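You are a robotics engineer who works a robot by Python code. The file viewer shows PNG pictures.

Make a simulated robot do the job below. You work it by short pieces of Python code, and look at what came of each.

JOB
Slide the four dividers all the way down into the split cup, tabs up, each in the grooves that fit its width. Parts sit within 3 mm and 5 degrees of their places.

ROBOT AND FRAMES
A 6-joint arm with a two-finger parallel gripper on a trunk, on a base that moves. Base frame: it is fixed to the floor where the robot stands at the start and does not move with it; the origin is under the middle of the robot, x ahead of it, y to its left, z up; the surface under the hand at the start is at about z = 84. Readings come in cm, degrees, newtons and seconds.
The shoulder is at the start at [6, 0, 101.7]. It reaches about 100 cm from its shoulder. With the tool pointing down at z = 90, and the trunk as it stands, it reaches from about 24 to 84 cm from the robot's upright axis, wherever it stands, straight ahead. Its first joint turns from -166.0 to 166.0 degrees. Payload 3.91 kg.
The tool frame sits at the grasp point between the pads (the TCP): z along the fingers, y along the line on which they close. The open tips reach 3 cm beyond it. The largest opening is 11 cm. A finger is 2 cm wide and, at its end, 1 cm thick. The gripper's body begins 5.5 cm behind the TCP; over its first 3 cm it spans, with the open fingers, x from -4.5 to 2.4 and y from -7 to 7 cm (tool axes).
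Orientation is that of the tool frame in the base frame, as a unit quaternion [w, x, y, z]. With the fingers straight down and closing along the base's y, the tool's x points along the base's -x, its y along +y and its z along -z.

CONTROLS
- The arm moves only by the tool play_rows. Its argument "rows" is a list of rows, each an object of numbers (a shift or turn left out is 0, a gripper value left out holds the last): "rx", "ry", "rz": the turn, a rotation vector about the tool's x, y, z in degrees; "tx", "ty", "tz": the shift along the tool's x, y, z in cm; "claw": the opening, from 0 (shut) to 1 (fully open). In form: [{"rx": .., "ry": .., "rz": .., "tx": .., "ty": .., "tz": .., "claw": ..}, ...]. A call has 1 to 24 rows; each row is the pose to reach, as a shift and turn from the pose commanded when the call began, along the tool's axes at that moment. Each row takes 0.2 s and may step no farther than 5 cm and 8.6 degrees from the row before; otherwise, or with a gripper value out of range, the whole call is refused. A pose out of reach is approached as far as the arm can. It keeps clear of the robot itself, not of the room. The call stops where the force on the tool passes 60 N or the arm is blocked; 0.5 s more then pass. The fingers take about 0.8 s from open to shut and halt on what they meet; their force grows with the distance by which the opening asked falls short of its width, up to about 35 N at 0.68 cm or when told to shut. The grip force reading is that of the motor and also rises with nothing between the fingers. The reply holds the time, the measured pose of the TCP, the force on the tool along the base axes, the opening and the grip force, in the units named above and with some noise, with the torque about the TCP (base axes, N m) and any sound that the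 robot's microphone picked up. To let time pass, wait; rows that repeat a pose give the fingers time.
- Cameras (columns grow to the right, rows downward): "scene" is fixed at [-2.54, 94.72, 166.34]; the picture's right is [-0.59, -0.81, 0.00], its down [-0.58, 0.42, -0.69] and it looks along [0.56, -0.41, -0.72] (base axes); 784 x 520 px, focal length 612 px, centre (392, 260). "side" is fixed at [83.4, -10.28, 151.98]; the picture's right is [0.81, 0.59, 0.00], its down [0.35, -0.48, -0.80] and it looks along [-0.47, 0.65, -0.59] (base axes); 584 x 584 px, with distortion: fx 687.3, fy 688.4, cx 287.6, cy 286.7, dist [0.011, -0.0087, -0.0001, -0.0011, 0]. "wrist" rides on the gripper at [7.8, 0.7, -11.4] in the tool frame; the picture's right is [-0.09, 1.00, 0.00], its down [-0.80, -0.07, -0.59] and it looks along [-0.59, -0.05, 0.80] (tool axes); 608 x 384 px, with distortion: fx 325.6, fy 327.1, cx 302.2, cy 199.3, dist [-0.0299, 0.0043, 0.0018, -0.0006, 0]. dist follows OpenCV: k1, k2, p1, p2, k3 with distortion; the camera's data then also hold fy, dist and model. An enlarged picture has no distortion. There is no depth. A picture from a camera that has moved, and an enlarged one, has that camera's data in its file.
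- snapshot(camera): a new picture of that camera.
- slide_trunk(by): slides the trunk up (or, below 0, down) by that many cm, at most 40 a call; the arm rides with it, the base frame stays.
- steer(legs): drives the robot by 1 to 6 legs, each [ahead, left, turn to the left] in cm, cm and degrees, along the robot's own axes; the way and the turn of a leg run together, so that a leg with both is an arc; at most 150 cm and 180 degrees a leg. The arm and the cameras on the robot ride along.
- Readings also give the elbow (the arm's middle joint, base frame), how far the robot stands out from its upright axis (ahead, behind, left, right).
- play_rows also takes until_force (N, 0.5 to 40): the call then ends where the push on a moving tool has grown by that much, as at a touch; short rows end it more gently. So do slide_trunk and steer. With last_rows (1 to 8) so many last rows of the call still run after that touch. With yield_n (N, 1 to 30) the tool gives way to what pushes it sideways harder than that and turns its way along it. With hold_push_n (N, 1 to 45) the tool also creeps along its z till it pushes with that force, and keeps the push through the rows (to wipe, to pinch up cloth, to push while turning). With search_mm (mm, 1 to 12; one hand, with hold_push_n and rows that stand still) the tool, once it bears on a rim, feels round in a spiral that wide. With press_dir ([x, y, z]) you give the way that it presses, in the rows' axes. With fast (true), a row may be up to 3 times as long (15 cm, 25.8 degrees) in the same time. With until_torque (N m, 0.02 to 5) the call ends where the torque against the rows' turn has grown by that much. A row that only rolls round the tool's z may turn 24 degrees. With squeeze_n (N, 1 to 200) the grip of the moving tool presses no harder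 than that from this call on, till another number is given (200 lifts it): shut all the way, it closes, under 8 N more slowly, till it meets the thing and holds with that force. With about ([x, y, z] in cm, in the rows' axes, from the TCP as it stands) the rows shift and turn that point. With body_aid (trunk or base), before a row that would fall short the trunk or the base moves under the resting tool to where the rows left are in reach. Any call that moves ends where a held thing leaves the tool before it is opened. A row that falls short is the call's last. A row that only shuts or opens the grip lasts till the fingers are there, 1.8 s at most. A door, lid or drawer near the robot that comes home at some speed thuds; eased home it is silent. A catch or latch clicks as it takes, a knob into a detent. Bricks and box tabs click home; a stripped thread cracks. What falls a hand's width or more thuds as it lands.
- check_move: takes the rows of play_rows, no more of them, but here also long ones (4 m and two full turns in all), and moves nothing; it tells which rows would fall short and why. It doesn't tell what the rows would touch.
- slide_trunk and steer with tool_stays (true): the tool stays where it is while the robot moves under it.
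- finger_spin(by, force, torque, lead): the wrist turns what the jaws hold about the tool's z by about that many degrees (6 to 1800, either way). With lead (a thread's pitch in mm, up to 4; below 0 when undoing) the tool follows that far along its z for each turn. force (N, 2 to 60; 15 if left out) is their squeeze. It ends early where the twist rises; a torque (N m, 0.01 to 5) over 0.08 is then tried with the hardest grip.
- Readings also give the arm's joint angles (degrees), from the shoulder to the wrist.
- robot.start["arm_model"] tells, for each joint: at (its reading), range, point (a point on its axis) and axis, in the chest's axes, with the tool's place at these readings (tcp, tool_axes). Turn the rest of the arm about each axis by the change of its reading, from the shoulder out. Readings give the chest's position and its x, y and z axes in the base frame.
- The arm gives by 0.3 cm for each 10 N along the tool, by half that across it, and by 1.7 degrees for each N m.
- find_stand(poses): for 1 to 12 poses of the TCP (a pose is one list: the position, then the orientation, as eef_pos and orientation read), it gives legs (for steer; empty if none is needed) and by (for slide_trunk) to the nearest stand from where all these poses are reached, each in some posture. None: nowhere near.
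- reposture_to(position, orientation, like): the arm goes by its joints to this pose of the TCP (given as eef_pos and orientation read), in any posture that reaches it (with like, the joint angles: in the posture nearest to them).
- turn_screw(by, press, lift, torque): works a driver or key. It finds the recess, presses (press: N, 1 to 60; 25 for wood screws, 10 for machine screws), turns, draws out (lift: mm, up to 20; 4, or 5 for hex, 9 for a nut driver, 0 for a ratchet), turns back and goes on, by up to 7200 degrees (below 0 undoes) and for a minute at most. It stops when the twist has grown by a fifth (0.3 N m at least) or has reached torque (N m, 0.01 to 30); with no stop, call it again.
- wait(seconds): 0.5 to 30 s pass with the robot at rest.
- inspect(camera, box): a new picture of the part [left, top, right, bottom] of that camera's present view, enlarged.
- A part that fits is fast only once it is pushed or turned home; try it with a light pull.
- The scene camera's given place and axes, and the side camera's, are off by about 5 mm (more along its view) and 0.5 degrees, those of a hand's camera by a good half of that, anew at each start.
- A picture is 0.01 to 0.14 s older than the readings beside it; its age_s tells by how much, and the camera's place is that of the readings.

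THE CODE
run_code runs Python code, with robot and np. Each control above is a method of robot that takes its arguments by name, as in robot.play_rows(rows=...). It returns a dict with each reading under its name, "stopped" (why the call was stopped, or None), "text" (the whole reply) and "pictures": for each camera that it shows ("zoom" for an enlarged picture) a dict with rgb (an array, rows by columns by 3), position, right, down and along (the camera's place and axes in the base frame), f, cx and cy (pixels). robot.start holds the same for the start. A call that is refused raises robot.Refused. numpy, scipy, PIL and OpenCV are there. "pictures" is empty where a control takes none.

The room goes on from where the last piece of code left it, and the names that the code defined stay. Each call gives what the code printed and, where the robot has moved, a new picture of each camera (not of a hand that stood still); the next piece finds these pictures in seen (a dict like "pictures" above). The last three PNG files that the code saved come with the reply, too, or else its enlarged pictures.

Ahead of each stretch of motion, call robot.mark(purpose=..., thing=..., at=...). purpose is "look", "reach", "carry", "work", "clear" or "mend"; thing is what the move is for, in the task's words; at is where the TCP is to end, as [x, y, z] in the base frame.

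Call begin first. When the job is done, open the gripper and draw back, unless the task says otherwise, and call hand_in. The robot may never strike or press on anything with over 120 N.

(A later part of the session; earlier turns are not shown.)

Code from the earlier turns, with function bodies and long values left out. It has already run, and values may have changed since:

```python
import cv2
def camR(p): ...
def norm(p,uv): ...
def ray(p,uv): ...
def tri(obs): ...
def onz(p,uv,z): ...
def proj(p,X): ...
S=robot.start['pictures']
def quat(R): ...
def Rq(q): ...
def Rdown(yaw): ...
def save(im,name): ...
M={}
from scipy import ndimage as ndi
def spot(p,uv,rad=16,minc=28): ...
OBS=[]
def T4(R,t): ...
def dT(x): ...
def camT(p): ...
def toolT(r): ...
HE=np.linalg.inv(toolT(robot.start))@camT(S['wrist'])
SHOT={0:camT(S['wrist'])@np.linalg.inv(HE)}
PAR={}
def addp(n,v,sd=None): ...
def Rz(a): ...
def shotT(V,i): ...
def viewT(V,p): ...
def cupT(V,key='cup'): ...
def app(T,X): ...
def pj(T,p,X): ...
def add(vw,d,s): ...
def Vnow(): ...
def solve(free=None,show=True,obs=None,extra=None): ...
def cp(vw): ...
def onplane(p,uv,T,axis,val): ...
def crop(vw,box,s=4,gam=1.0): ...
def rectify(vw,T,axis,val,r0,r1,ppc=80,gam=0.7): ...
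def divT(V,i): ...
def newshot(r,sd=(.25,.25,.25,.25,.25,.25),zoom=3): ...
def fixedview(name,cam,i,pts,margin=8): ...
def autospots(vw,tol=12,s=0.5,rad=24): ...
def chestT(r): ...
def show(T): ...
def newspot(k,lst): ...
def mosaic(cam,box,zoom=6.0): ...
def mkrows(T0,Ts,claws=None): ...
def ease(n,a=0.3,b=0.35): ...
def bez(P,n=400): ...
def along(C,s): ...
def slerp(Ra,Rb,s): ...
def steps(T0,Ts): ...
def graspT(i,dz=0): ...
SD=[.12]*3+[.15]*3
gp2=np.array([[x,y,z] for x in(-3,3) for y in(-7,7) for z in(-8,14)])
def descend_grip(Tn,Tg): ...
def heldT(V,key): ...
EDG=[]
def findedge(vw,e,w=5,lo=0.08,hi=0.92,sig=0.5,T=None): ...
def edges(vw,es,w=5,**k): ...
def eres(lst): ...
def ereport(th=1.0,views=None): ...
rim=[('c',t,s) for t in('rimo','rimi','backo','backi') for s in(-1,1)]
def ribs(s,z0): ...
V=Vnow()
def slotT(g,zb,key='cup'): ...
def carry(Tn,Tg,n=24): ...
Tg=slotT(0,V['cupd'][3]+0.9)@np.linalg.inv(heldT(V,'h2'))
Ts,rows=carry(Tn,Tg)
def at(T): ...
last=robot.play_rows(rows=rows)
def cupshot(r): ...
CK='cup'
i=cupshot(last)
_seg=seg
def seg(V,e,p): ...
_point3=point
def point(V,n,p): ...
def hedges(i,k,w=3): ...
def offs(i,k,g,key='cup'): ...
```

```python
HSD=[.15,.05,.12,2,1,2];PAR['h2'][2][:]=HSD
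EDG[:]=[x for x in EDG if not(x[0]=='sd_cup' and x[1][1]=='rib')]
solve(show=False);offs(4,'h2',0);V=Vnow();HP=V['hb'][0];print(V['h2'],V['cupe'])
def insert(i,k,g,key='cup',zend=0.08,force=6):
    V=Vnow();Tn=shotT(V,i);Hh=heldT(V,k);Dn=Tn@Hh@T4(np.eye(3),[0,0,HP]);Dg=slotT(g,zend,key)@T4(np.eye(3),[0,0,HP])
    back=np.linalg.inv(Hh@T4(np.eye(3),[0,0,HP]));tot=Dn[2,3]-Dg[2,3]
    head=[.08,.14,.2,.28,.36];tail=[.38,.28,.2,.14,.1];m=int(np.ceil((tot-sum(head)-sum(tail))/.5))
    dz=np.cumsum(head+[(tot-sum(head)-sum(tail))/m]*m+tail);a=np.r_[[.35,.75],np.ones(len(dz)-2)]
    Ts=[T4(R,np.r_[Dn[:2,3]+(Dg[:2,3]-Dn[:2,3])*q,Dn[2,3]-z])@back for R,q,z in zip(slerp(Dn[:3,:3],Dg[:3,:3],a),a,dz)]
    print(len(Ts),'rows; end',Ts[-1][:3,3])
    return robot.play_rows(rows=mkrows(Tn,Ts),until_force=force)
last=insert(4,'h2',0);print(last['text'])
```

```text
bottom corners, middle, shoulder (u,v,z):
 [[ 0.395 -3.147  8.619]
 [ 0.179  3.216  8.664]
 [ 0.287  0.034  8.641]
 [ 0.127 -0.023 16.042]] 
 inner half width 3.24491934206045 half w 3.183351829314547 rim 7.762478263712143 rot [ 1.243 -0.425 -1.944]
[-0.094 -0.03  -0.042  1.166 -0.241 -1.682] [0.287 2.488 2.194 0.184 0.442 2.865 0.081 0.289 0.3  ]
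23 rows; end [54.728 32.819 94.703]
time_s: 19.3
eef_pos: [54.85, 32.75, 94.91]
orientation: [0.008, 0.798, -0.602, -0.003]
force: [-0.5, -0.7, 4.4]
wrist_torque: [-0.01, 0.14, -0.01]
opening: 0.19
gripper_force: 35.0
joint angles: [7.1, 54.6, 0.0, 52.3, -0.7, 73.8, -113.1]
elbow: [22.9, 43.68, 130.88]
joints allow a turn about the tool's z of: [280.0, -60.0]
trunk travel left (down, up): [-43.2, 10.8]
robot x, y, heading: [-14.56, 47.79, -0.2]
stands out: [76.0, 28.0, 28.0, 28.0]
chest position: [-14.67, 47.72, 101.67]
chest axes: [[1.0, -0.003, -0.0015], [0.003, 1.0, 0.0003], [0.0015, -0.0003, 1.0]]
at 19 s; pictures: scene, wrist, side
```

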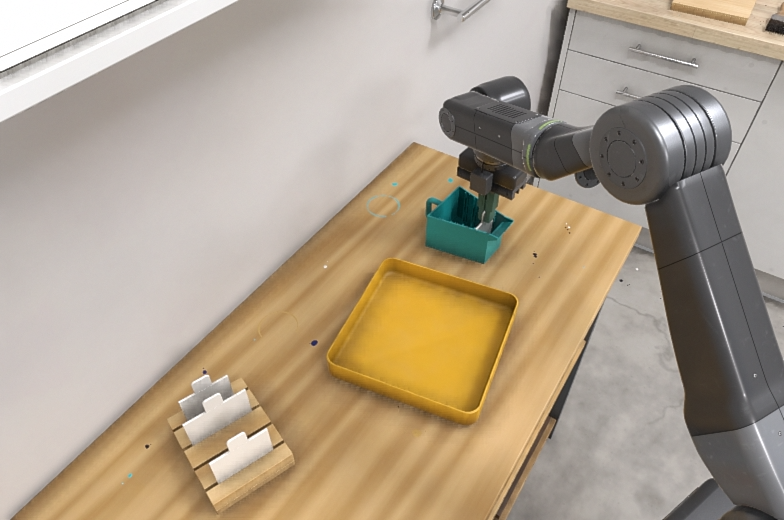

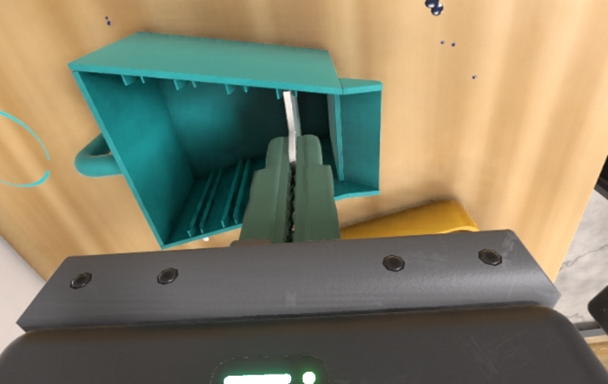

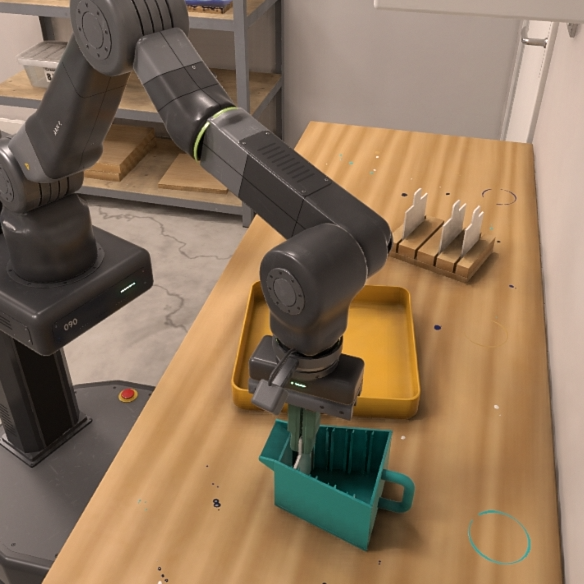

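```python
print(last['stopped'])
def cupfix(i,newkey):
    # new cup pose from this shot
    global CK
    addp(newkey,PAR[CK][0],[.5,.5,3]);CK=newkey
    for v in('w%d','sd%d','sc%d'): M[v%i]['cupkey']=CK
    for w in(7,3):
        edges('sd%d'%i,[('c','bot',-1),('c','vs',-1,5.5),('c','rimo',1)],w);edges('sc%d'%i,[('c','bot',1),('c','vh',1),('c','fbot',0),('c','backo',1),('c','backo',-1)],w)
        local(i,[CK],('sd%d','sc%d'))
    print('cup',PAR[CK][0])
def local(i,free,views=('w%d','sd%d','sc%d','w%dall'),show=False):
    vs=[v%i for v in views];solve(free,show,[o for o in OBS if o[0] in vs],[eres([x for x in EDG if x[0] in vs])])
def locate(i):
    autospots('w%dall'%i,16,0.7,24);local(i,['shot%d'%i])
    for w in(6,3):
        edges('w%d'%i,rim+[('c','bot',-1),('c','vh',-1),('c','vs',-1,5.5)],w);local(i,['shot%d'%i,CK])
    ereport(1.0,[v%i for v in('w%d','sd%d','sc%d')])
i=cupshot(last);cupfix(i,'cup5');locate(i)
print(shotT(Vnow(),i)[:3,3],PAR[CK][0]);offs(i,'h2',0,CK)
save(M['w%d'%i]['rgb'],'a.png');save(M['sd%d'%i]['rgb'],'b.png');save(M['sc%d'%i]['rgb'],'c.png')
```

```text
None
shot 5 cam vs reading [ 0.013 -0.092 -0.06 ] [ 0.108 -0.014 -0.037]
cup [52.428 32.175 17.643]
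w5all [('spH', [-3.4, -4.9]), ('spI', [-3.7, -5.3]), ('spJ', [-3.7, -5.3])]
w5 missed [('c', 'rimo', 1), ('c', 'rimi', 1)]
w5 missed [('c', 'rimo', 1), ('c', 'rimi', 1)]
[54.839 32.855 94.992] [52.427 32.174 17.646]
bottom corners, middle, shoulder (u,v,z):
 [[ 0.038 -3.192  0.371]
 [ 0.034  3.175  0.366]
 [ 0.036 -0.009  0.369]
 [-0.001 -0.004  7.771]] 
 inner half width 3.24491934206045 half w 3.183351829314547 rim 7.762478263712143 rot [ 0.288  0.038 -0.039]
at 19 s; pictures: a.png, b.png, c.png
```

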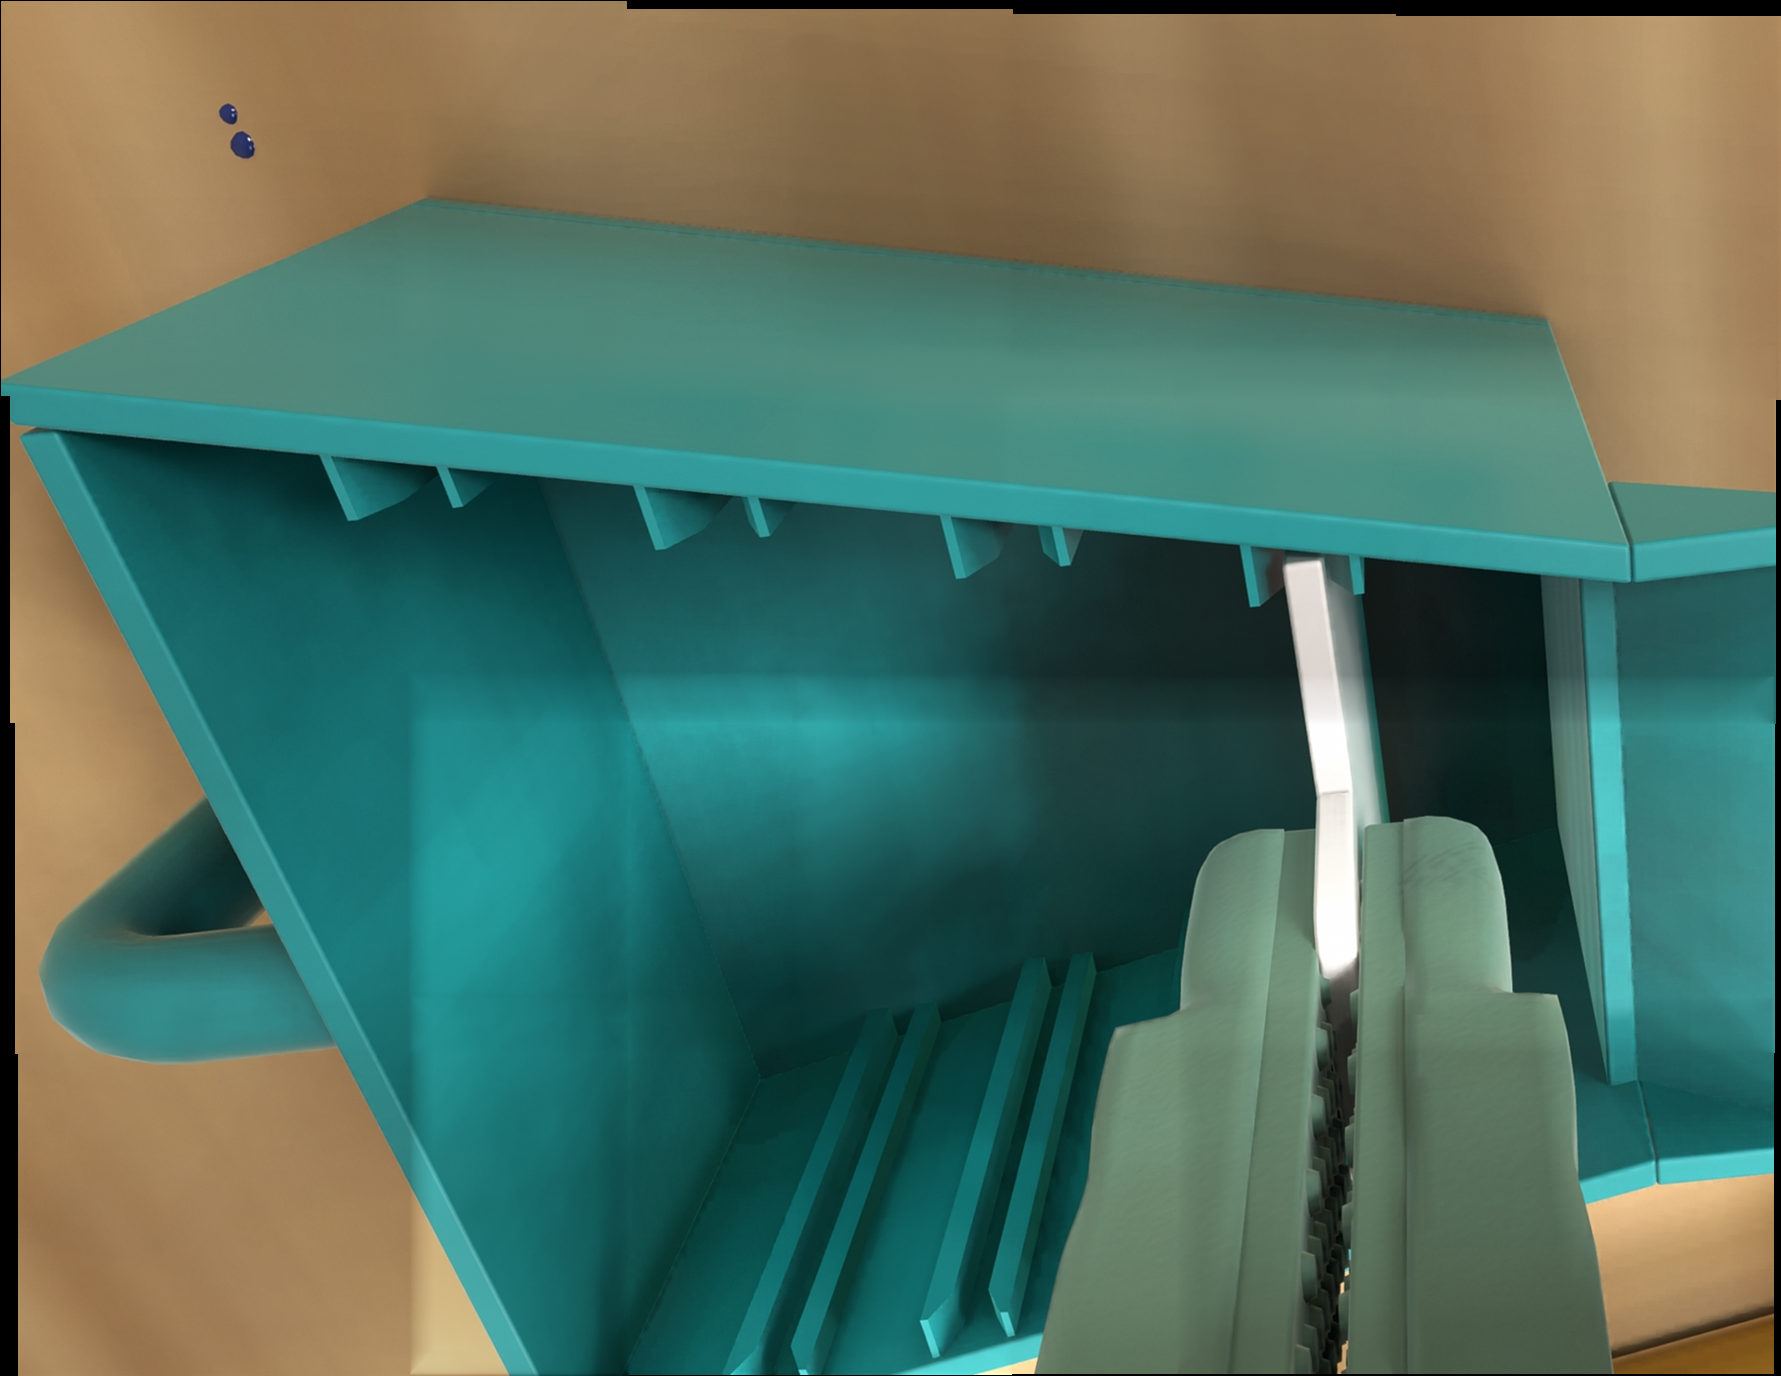

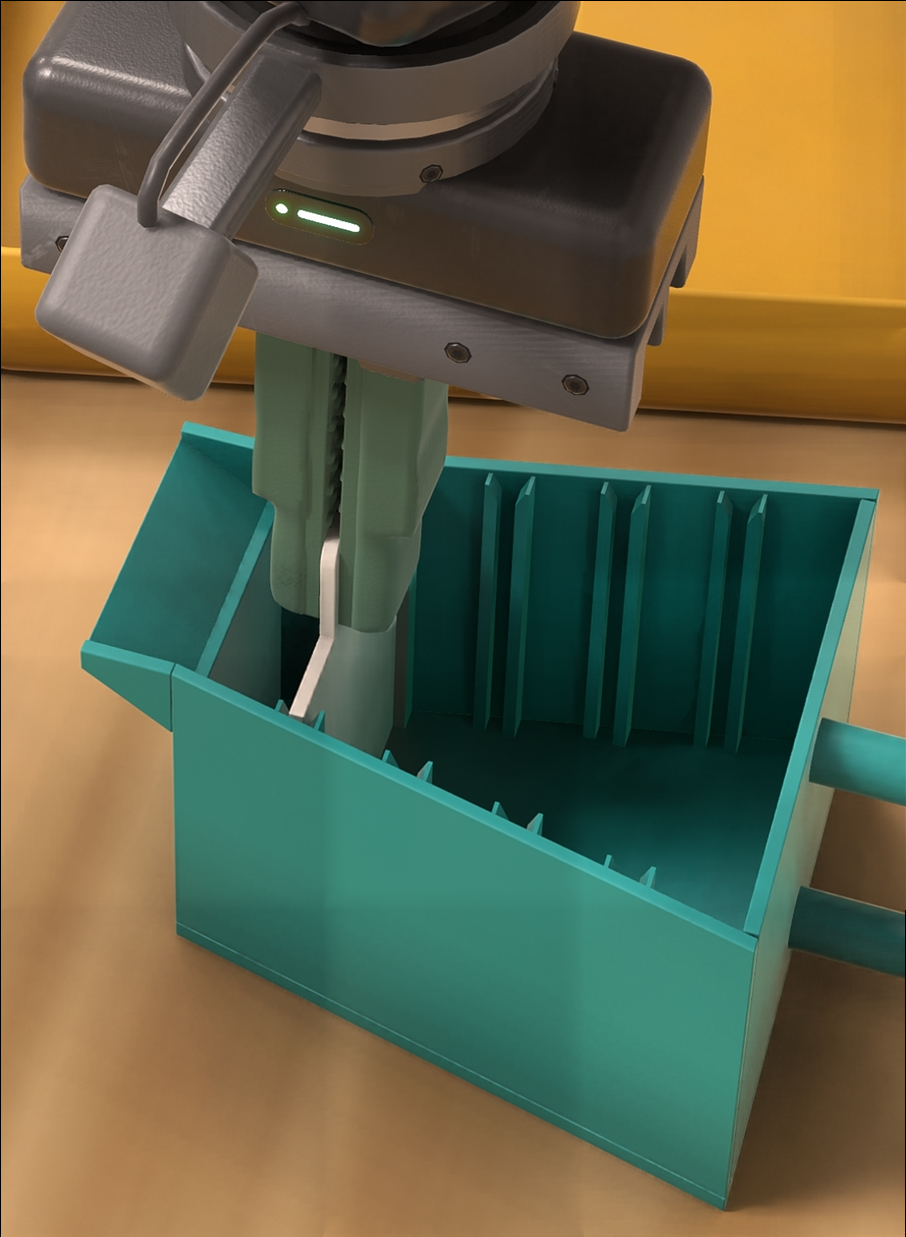

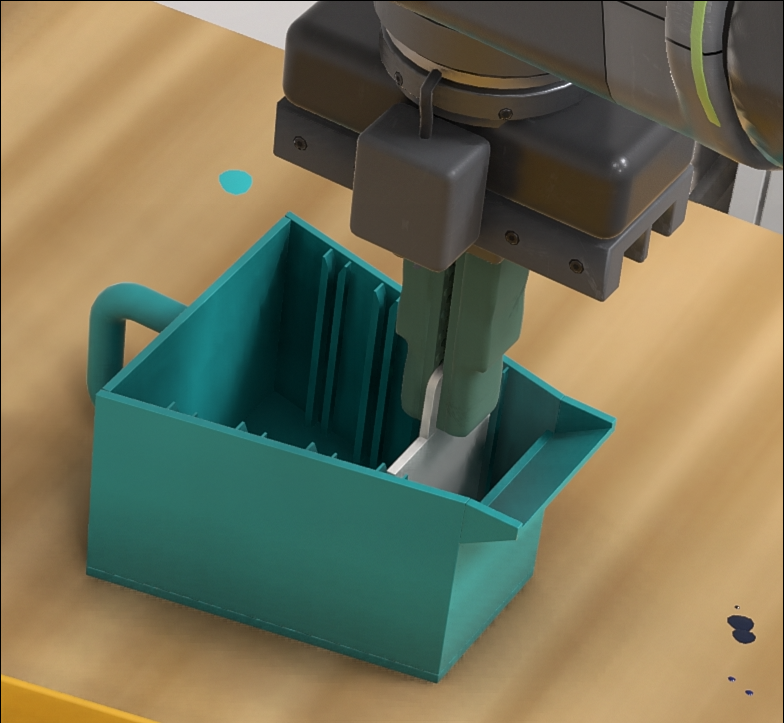

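```python
def release_and_reach(i,d,name_prev,name):
    V=Vnow();Tn=shotT(V,i).copy();Tn[2,3]-=0.2
    robot.mark(purpose='clear',thing=name_prev,at=at(Tn))
    r=robot.play_rows(rows=[dict(claw=1.4/11)]);print('opening',r['opening'],r['force'],r['stopped'])
    if r['opening']<1.0 or r['stopped']: return r
    Tg=graspT(d,3.4);p0,p1=Tn[:3,3],Tg[:3,3];pa=p0+[0,0,3.0]
    C=np.r_[bez([p0,pa],20)[:-1],bez([pa,np.r_[p0[:2],102.],np.r_[p0[:2]*.85+p1[:2]*.15,102.5],np.r_[p1[:2],103.],p1])]
    s=ease(22,0.4,0.4);q=np.clip((s-0.12)/0.75,0,1);q=q*q*(3-2*q)
    Ts=[T4(R,p) for R,p in zip(slerp(Tn[:3,:3],Tg[:3,:3],q),along(C,s))]
    rows=mkrows(Tn,Ts,np.where(s>0.3,2.0,1.4)/11);c=robot.check_move(rows=rows)['text'];print(c)
    assert 'every row' in c
    robot.mark(purpose='reach',thing=name,at=at(graspT(d)))
    r=robot.play_rows(rows=rows);print(r['text'],Tg[:3,3]);return r
last=release_and_reach(5,4,'narrowest divider','second narrowest divider')
```

```text
opening 1.37 [0.0, -0.2, -0.2] None
every row is in reach
time_s: 26.7
eef_pos: [50.82, 89.29, 99.03]
orientation: [0.002, 0.71, -0.705, 0.001]
force: [0.6, 0.7, 0.0]
wrist_torque: [0.01, 0.02, -0.03]
opening: 1.96
gripper_force: 0.0
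joint angles: [-40.2, 63.9, 0.0, 27.0, -0.2, 89.3, -50.4]
elbow: [19.0, 71.24, 124.95]
joints allow a turn about the tool's z of: [220.0, -120.0]
trunk travel left (down, up): [-43.2, 10.8]
robot x, y, heading: [-14.56, 47.79, -0.2]
stands out: [71.2, 28.0, 51.6, 28.0]
chest position: [-14.72, 47.77, 101.8]
chest axes: [[1.0, -0.003, -0.0016], [0.003, 1.0, -0.0016], [0.0016, 0.0016, 1.0]] [50.692 89.315 99.206]
at 27 s; pictures: scene, wrist, side
```

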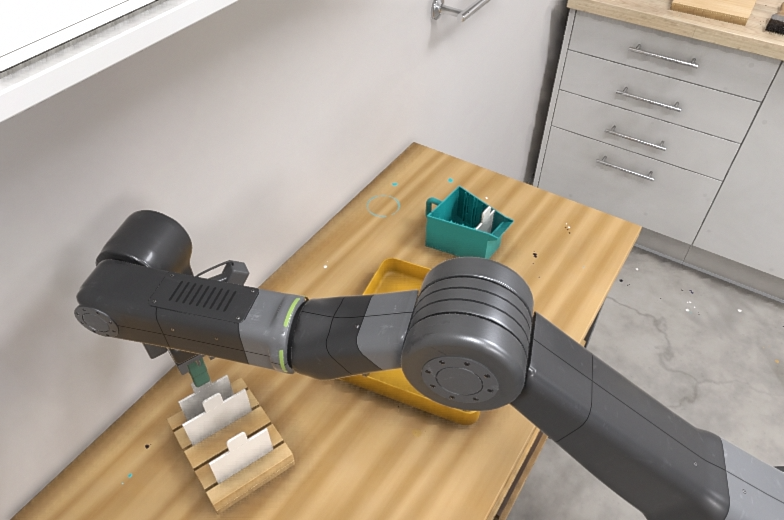

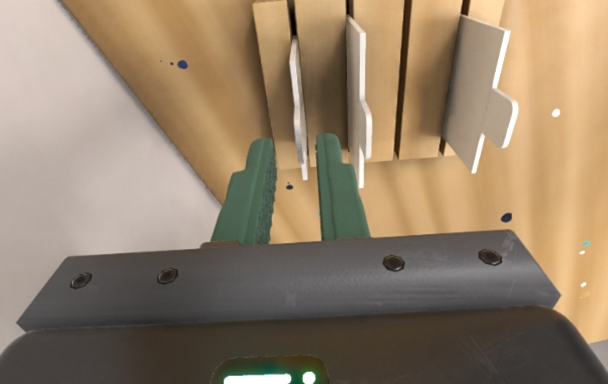

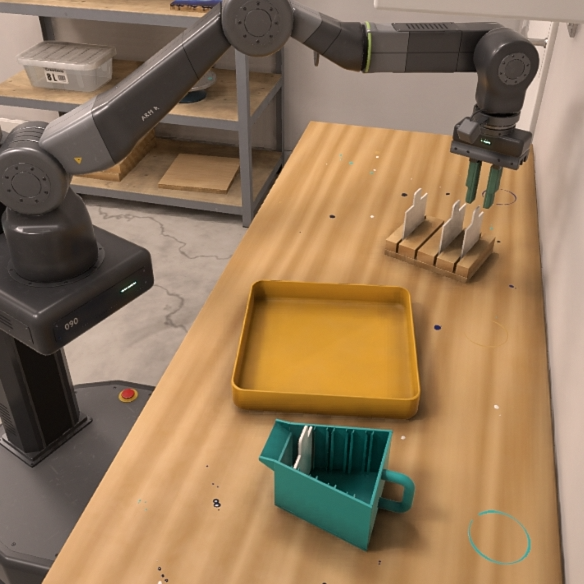

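```python
def screwfit(vw,L,tol=9):
    V=Vnow();p=M[vw];T=viewT(V,p);g=cv2.GaussianBlur(p['rgb'].astype(np.float32).mean(2),(0,0),0.7);out=[]
    for n in L:
        uv=pj(T,p,point(V,n,p))[0];u,v=int(round(uv[0])),int(round(uv[1]));r=20
        a=g[v-r:v+r+1,u-r:u+r+1];th=(np.median(a)+np.percentile(a,4))/2
        m=ndi.binary_fill_holes(ndi.binary_closing(a<th,iterations=2));lab,k=ndi.label(m)
        if lab[r,r]==0: continue
        mm=lab==lab[r,r]
        if not 120<mm.sum()<420: continue
        c=np.array(ndi.center_of_mass(mm))[::-1]+[u-r,v-r]
        if np.linalg.norm(c-uv)<tol: OBS.append((vw,n,c,1.2));out.append(np.round(c-uv,1).tolist())
    print(vw,'screws',out)
def overlay(vw,segs):
    im=M[vw]['rgb'].copy();V=Vnow();T=viewT(V,M[vw])
    for X in segs:
        for q in pj(T,M[vw],X): cv2.circle(im,(int(round(q[0]*16)),int(round(q[1]*16))),40,(255,0,0),-1,cv2.LINE_AA,4)
    return im
def rackshot(r,ds):
    i=newshot(r,SD);M['w%d'%i]=mosaic('wrist',[200,5,390,200]);M['w%d'%i]['shot']=i
    fixedview('sd%d'%i,'side',i,app(SHOT[i],gp2))
    autospots('w%dall'%i,20,0.9,36);local(i,['shot%d'%i]);autospots('w%dall'%i,4,0.9,36)
    screwfit('sd%d'%i,[('screw',1,k) for k in(1,2,-2,-1)]);local(i,['shot%d'%i])
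    for w in(4,3):
        for d in ds:
            edges('w%d'%i,[('p',('div',d,s,-1),('divt',d,s,-1)) for s in(1,-1)],w,sig=1.0)
            edges('w%d'%i,[('p',('div',d,1,-1),('div',d,-1,-1))],w,lo=.25,hi=.75,sig=1.5)
        local(i,['shot%d'%i])
    V=Vnow();print('grasp in tool frame',show(np.linalg.inv(shotT(V,i))@graspT(ds[0])),shotT(V,i)[:3,3])
    save(overlay('w%d'%i,[point(V,('div',d,a,b),None) for d in ds for a in(1,-1) for b in(1,-1)]),'a.png')
    return i
i=rackshot(last,[4,3])
```

```text
shot 6 cam vs reading [ 0.023 -0.008  0.039] [ 0.061 -0.009 -0.072]
w6all [('spE', [1.7, -0.5]), ('spE2', [1.7, -0.4]), ('spF', [1.8, 0.0]), ('spV', [2.8, -1.2])]
w6all [('spE', [-0.0, -0.1]), ('spE2', [0.0, -0.0]), ('spF', [0.1, 0.2]), ('spV', [-0.0, -0.1])]
sd6 screws [[2.0, -0.0], [1.8, 0.1], [1.6, 0.1], [1.1, 0.3]]
w6 missed [('p', ('div', 4, 1, -1), ('divt', 4, 1, -1))]
w6 missed [('p', ('div', 3, 1, -1), ('divt', 3, 1, -1)), ('p', ('div', 3, -1, -1), ('divt', 3, -1, -1))]
w6 missed [('p', ('div', 4, 1, -1), ('divt', 4, 1, -1))]
w6 missed [('p', ('div', 3, 1, -1), ('divt', 3, 1, -1)), ('p', ('div', 3, -1, -1), ('divt', 3, -1, -1))]
grasp in tool frame [-0.045  0.225  3.172  0.102 -0.246 -0.246] [50.922 89.285 98.978]
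at 27 s; pictures: a.png
```

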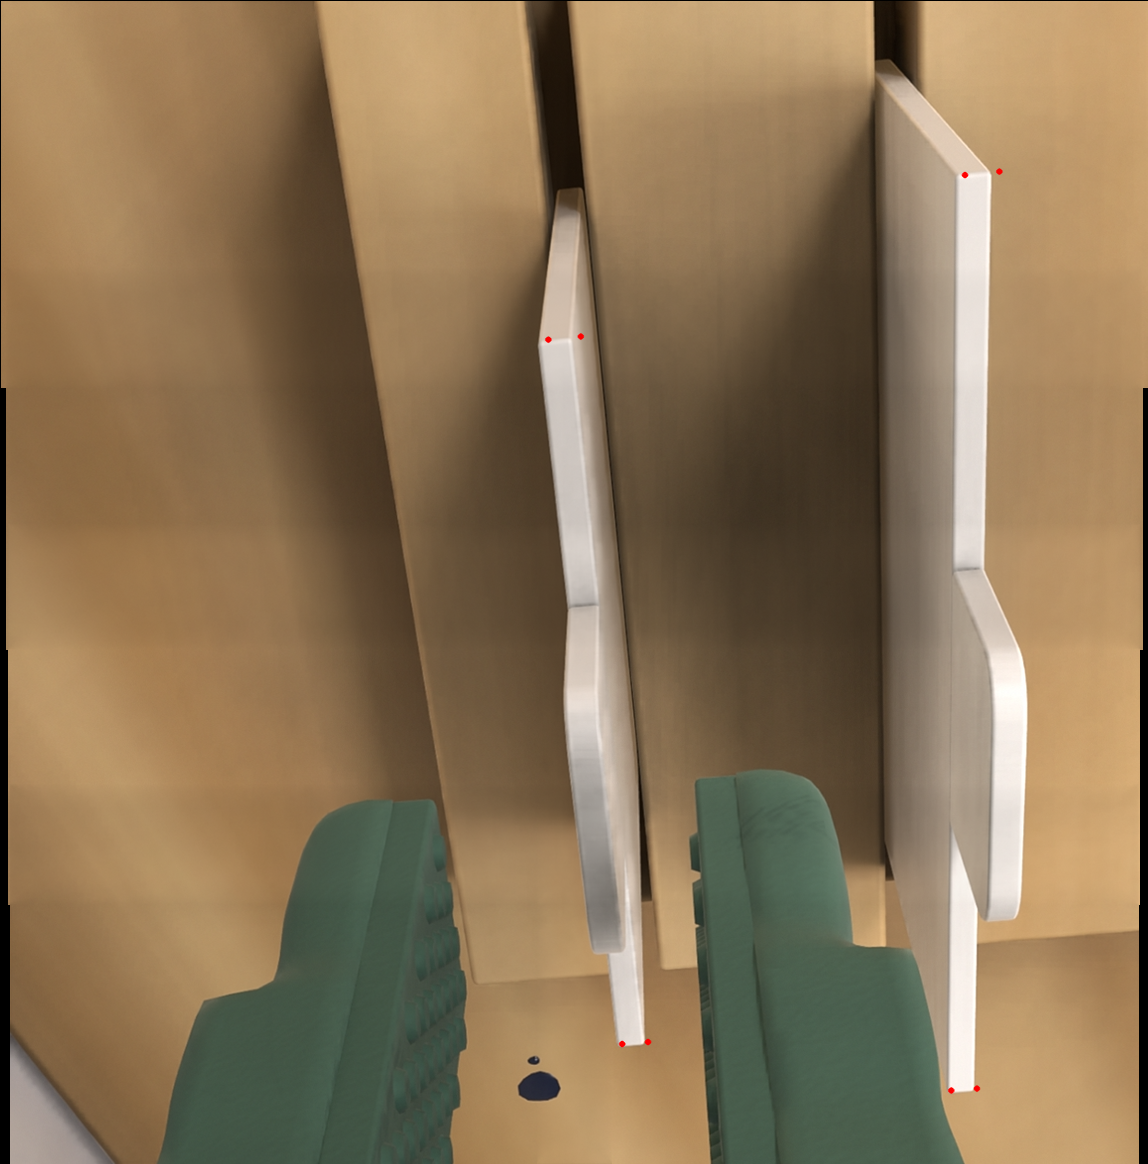

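```python
EDG[:]=[x for x in EDG if x[0]!='w6']
add('w6',{('div',4,1,-1):(539,342),('div',4,-1,-1):(571,339),('div',4,1,1):(619,1046),('div',4,-1,1):(645,1044),('div',3,1,-1):(958,176),('div',3,-1,-1):(991,174),('div',3,1,1):(948,1092),('div',3,-1,1):(974,1090)},1.5)
local(6,['shot6'],show=True);V=Vnow();Tn=shotT(V,6);print(show(np.linalg.inv(Tn)@graspT(4)))
```

```text
rms 0.94467657514055 38
shot6 [-0.009 -0.046  0.021 -0.047  0.056  0.114] +- [0.011 0.008 0.013 0.045 0.062 0.043]
  big w6 ('div', 4, -1, -1) [ 3.703 -0.768]
[-0.056  0.178  3.164  0.069 -0.289 -0.337]
at 27 s; pictures: none, as the robot has not moved
```

```python
Tg=graspT(4)@dT([0,0,0,0,0.1,0.25])
last=descend_grip(Tn,Tg);print(last['text']);TCMD=Tg
robot.inspect(camera='wrist',box=[190,25,400,215]);robot.inspect(camera='side',box=[400,160,530,290]);
```

```text
time_s: 28.7
eef_pos: [50.6, 89.46, 95.73]
orientation: [-0.001, 0.713, -0.701, 0.0]
force: [-0.4, 0.7, 1.2]
wrist_torque: [0.04, -0.01, -0.01]
opening: 0.22
gripper_force: 34.8
joint angles: [-40.3, 64.6, 0.0, 30.5, -0.1, 84.7, -50.8]
elbow: [19.13, 71.46, 124.7]
joints allow a turn about the tool's z of: [220.0, -120.0]
trunk travel left (down, up): [-43.2, 10.8]
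robot x, y, heading: [-14.56, 47.79, -0.2]
stands out: [71.1, 28.0, 51.8, 28.0]
chest position: [-14.72, 47.78, 101.8]
chest axes: [[1.0, -0.003, -0.0016], [0.003, 1.0, -0.0017], [0.0016, 0.0017, 1.0]]
at 29 s; pictures: scene, wrist, side, 300_zoom.png, 301_zoom.png
```

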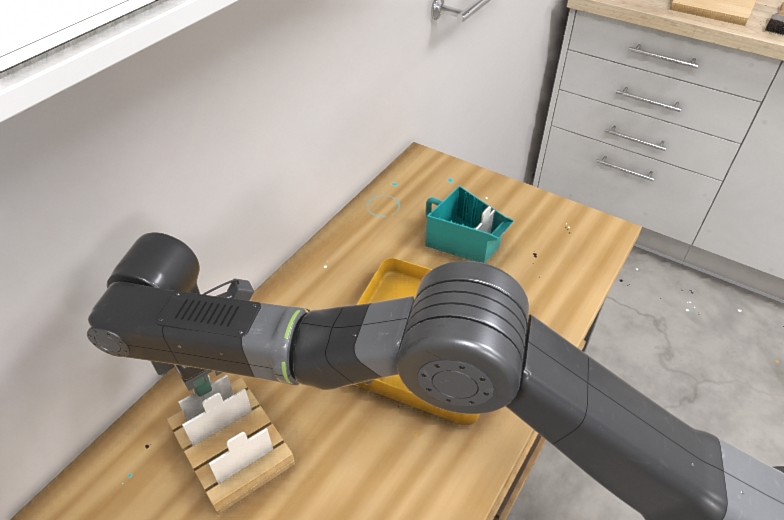

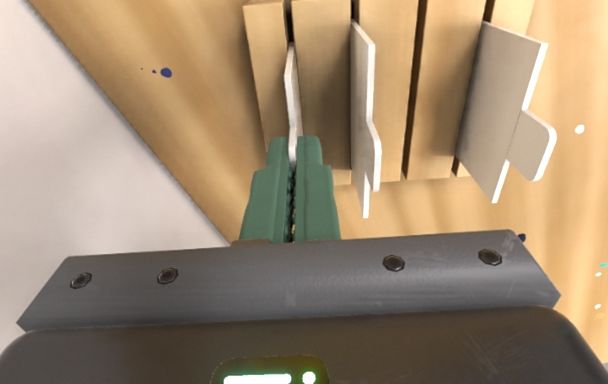

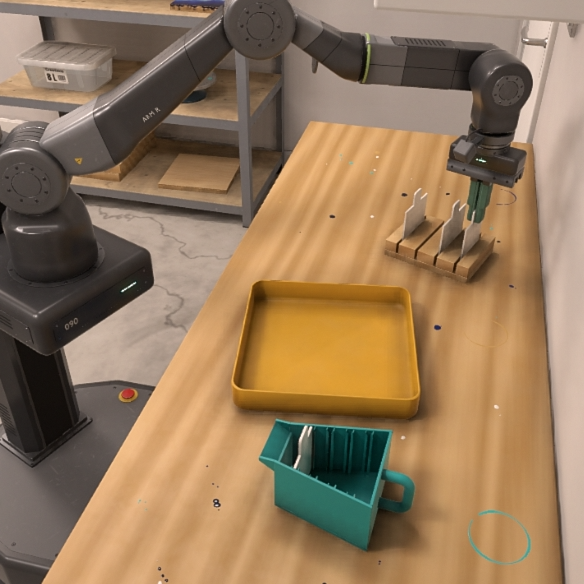

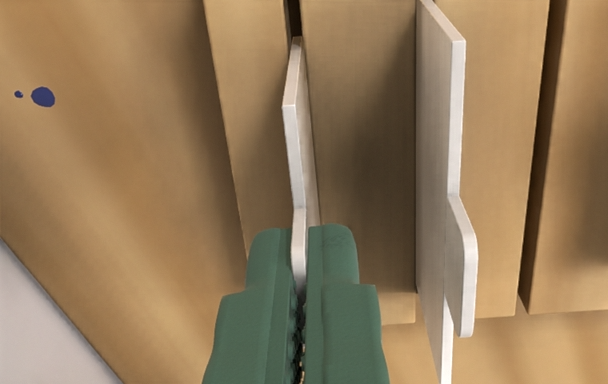

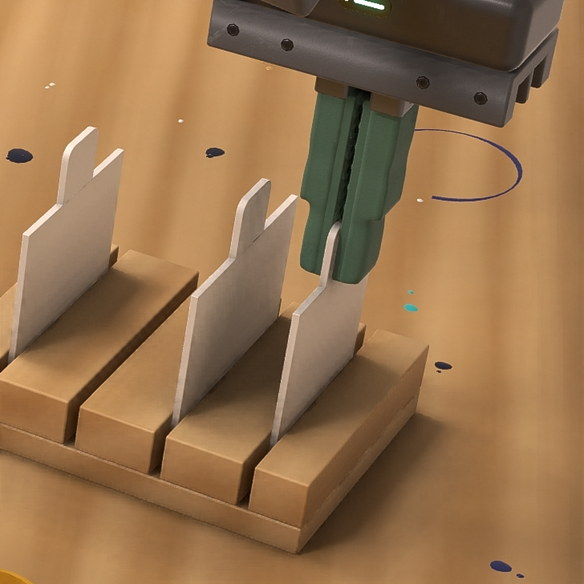

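```python
def heldshot(r,k,init):
    i=newshot(r,SD);M['w%d'%i]=mosaic('wrist',[242,15,342,175]);M['w%d'%i]['shot']=i
    fixedview('sd%d'%i,'side',i,app(SHOT[i],gp2))
    autospots('w%dall'%i,20,0.9,40);screwfit('sd%d'%i,[('screw',1,q) for q in(1,2,-2,-1)]);local(i,['shot%d'%i])
    addp(k,[0]*6,HSD);PAR[k][0]=np.array(init,float);V=Vnow();print(shotT(V,i)[:3,3],'vs commanded',show(np.linalg.inv(TCMD)@shotT(V,i)))
    save(overlay('w%d'%i,[point(V,('held',k,(1,a,b)),M['w%d'%i]) for a in(1,-1) for b in(0,1)]),'a.png');return i
i=heldshot(last,'h4',PAR['h2'][0])
```

```text
shot 7 cam vs reading [-0.    -0.176 -0.085] [0.079 0.002 0.074]
w7all [('spE', [-1.9, 2.6]), ('spE2', [-2.0, 2.6]), ('spV', [-3.8, 3.0])]
sd7 screws [[-1.8, 0.6], [-1.8, 0.8], [-2.1, 0.5], [-2.6, 0.7]]
[50.729 89.415 95.8  ] vs commanded [-0.1   -0.038  0.005  0.113 -0.134 -0.5  ]
at 29 s; pictures: a.png
```

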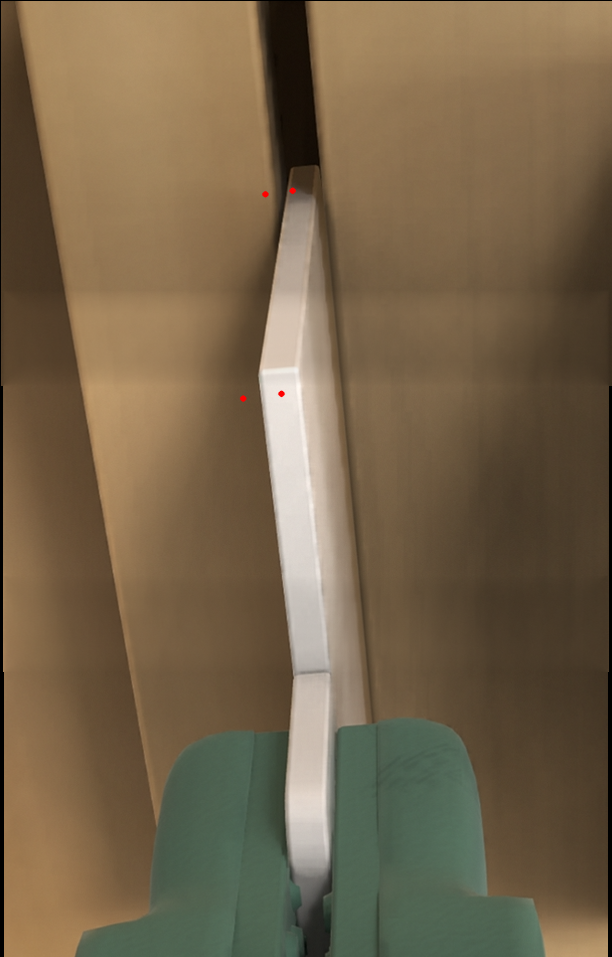

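```python
def do_carry(i,k,g,name):
    V=Vnow();Tn=shotT(V,i);h=show(np.linalg.inv(Tn)@graspT(int(k[1])));PAR[k][0]=np.array([h[0],0,h[2],0,h[4],0]);V=Vnow()
    Tn=Tn@dT(0.5*show(np.linalg.inv(Tn)@TCMD))
    Hi=np.linalg.inv(heldT(V,k));Tg=slotT(g,V['cupd'][3]+0.9,CK)@Hi
    Ts,rows=carry(Tn,Tg);c=robot.check_move(rows=rows)['text'];print(c,steps(Tn,Ts)[0].max())
    print(np.array([app(np.linalg.inv(cupT(V,CK))@T,[0,0,10.65]) for T in Ts[-7:]]))
    if 'every row' not in c: return None
    robot.mark(purpose='carry',thing=name,at=at(slotT(g,0.3,CK)@Hi))
    r=robot.play_rows(rows=rows);print(r['text'],Tg[:3,3]);return r
r=do_carry(7,'h4',1,'second narrowest divider')
if r: last=r
```

```text
every row is in reach 3.6848388002871184
[[ 6.558  9.452 10.772]
 [ 5.993  6.637 10.511]
 [ 5.511  4.233 10.199]
 [ 5.125  2.311  9.835]
 [ 4.85   0.938  9.413]
 [ 4.703  0.207  8.935]
 [ 4.683  0.104  8.659]]
time_s: 34.4
eef_pos: [56.76, 33.82, 103.19]
orientation: [0.001, 0.806, -0.592, -0.001]
force: [-0.6, 0.2, 0.3]
wrist_torque: [0.0, 0.01, -0.03]
opening: 0.22
gripper_force: 35.4
joint angles: [6.2, 52.7, 0.0, 42.0, 0.0, 85.5, -113.8]
elbow: [22.16, 44.22, 131.54]
joints allow a turn about the tool's z of: [280.0, -50.0]
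trunk travel left (down, up): [-43.2, 10.8]
robot x, y, heading: [-14.56, 47.79, -0.2]
stands out: [77.8, 28.0, 28.0, 28.0]
chest position: [-14.7, 47.67, 101.79]
chest axes: [[1.0, -0.003, -0.0019], [0.003, 1.0, 0.0003], [0.0019, -0.0003, 1.0]] [ 56.86   33.686 103.322]
at 34 s; pictures: scene, wrist, side
```

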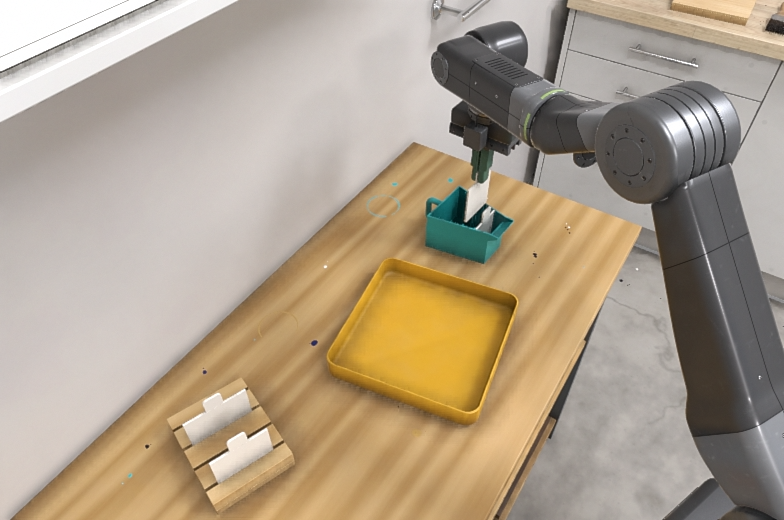

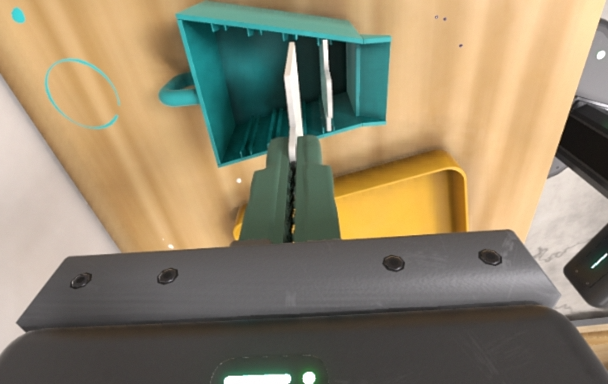

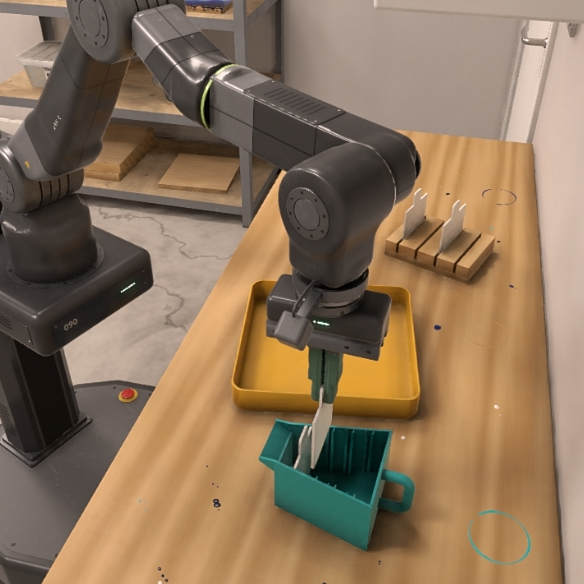

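```python
def hover(r,k,g):
    i=cupshot(r);cupfix(i,'cup%d'%i);locate(i);hfit(i,k,g);return i
def hfit(i,k,g,ws=(8,4,3)):
    for w in ws:
        hedges(i,k,w);local(i,[k])
    local(i,[k,'shot%d'%i,CK]);ereport(1.0,[v%i for v in('w%d','sd%d','sc%d')]);print(k,PAR[k][0]);offs(i,k,g,CK);hview(i,k)
def hview(i,k):
    V=Vnow();ims=[]
    for v in('w%d','sd%d','sc%d'):
        v=v%i;X=np.array([point(V,('held',k,(c,a,b)),M[v]) for a in(1,-1) for b in(0,1) for c in(1,-1)]);uv=pj(viewT(V,M[v]),M[v],X);c=((uv.min(0)+uv.max(0))/2).astype(int)
        im=np.pad(overlay(v,X),((500,500),(500,500),(0,0)));ims.append(im[c[1]+500-480:c[1]+500+320,c[0]+500-220:c[0]+500+220])
    save(np.hstack(ims),'a.png')
i=hover(last,'h4',1)
```

```text
shot 8 cam vs reading [ 0.11   0.04  -0.014] [ 0.016 -0.145  0.049]
cup [52.434 32.178 17.637]
w8all [('spA', [-1.0, -2.4]), ('spB', [-1.1, -2.4]), ('spH', [0.7, -4.8]), ('spI', [0.7, -5.1]), ('spJ', [0.7, -5.1]), ('spS', [-0.6, -3.1])]
h4 [ 0.108  0.001 -0.087 -0.138  0.063  0.007]
bottom corners, middle, shoulder (u,v,z):
 [[-0.163 -3.467  8.634]
 [-0.128  3.86   8.645]
 [-0.146  0.196  8.64 ]
 [-0.116  0.185 16.042]] 
 inner half width 3.7276397213036114 half w 3.6634328120317585 rim 7.762478263712143 rot [-0.226 -0.086  0.27 ]
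at 34 s; pictures: a.png
```

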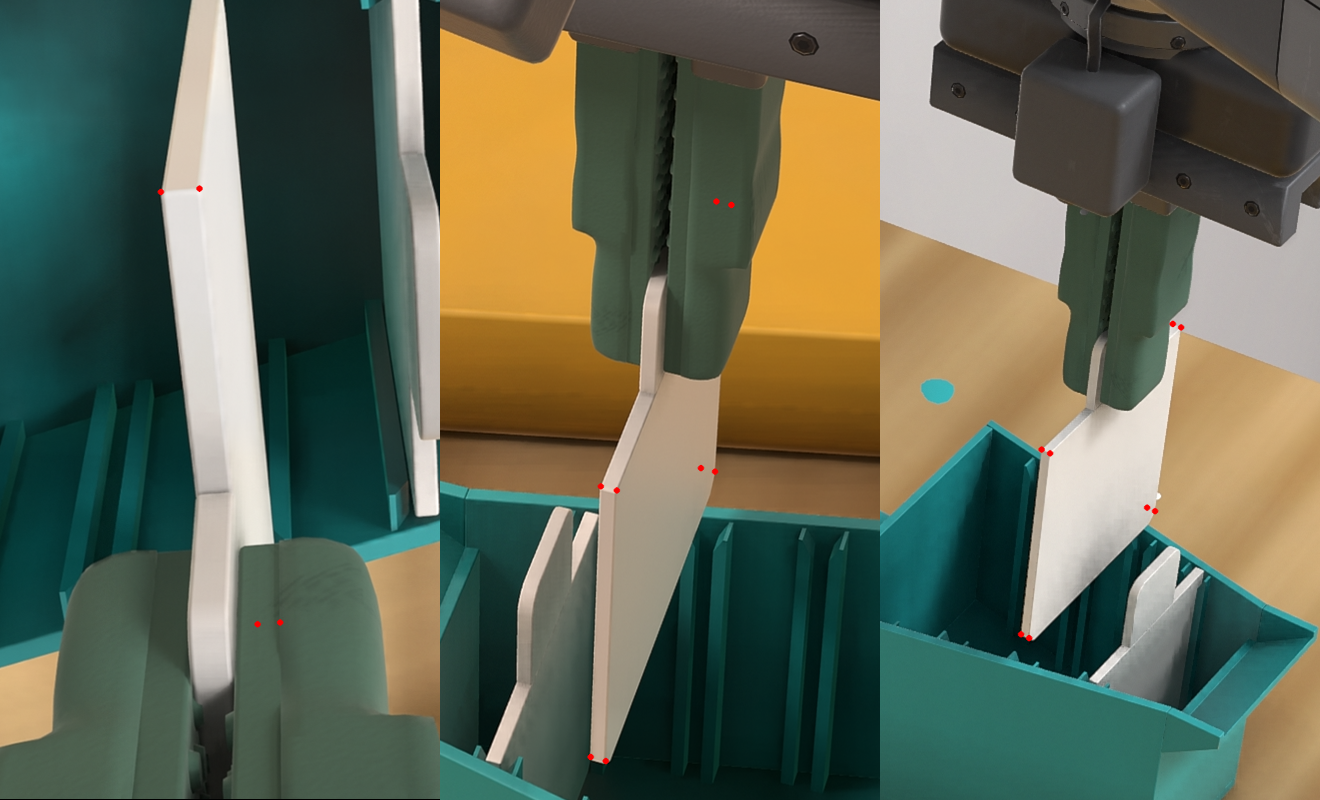

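```python
last=insert(8,'h4',1,CK);print(last['stopped'],last['text'])
def seated(r,k,g):
    i=cupshot(r);cupfix(i,'cup%d'%i);locate(i);print(shotT(Vnow(),i)[:3,3]);offs(i,k,g,CK)
    f=lambda a:cv2.resize(a,None,fx=720/a.shape[0],fy=720/a.shape[0],interpolation=cv2.INTER_AREA)
    save(f(M['w%d'%i]['rgb']),'a.png');save(np.hstack([f(M['sd%d'%i]['rgb'][250:]),f(M['sc%d'%i]['rgb'])]),'b.png');return i
i=seated(last,'h4',1)
```

```text
23 rows; end [56.852 33.692 94.657]
stopped in row 23: the force on the tool changed by as much as was asked; the commanded pose now lies on the row's line, as far along as the tool got time_s: 39.8
eef_pos: [56.92, 33.59, 94.94]
orientation: [-0.003, 0.809, -0.588, 0.002]
force: [1.3, 0.0, 0.2]
wrist_torque: [-0.05, 0.0, 0.01]
opening: 0.22
gripper_force: 35.3
joint angles: [6.4, 56.5, 0.0, 48.1, 0.2, 74.9, -114.5]
elbow: [23.8, 43.8, 129.44]
joints allow a turn about the tool's z of: [280.0, -50.0]
trunk travel left (down, up): [-43.2, 10.8]
robot x, y, heading: [-14.56, 47.79, -0.2]
stands out: [77.9, 28.0, 28.0, 28.0]
chest position: [-14.7, 47.67, 101.78]
chest axes: [[1.0, -0.003, -0.0019], [0.003, 1.0, 0.0004], [0.0019, -0.0004, 1.0]]
stopped in row 23: the force on the tool changed by as much as was asked; the commanded pose now lies on the row's line, as far along as the tool got
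shot 9 cam vs reading [-0.156 -0.035 -0.045] [-0.043 -0.041  0.151]
cup [52.53  32.183 17.844]
w9all [('spH', [0.4, 0.7]), ('spI', [0.5, 0.9]), ('spJ', [0.5, 1.0])]
w9 missed [('c', 'rimo', 1), ('c', 'rimi', 1)]
w9 missed [('c', 'rimo', 1)]
  edge w9 ('c', 'rimo', -1) [-0.21   1.038]
[56.924 33.734 95.   ]
bottom corners, middle, shoulder (u,v,z):
 [[ 0.029 -3.632  0.42 ]
 [ 0.027  3.694  0.424]
 [ 0.028  0.031  0.422]
 [-0.004  0.027  7.825]] 
 inner half width 3.7276397213036114 half w 3.6634328120317585 rim 7.762478263712143 rot [ 0.25  -0.028 -0.015]
at 40 s; pictures: scene, wrist, side, a.png, b.png
```

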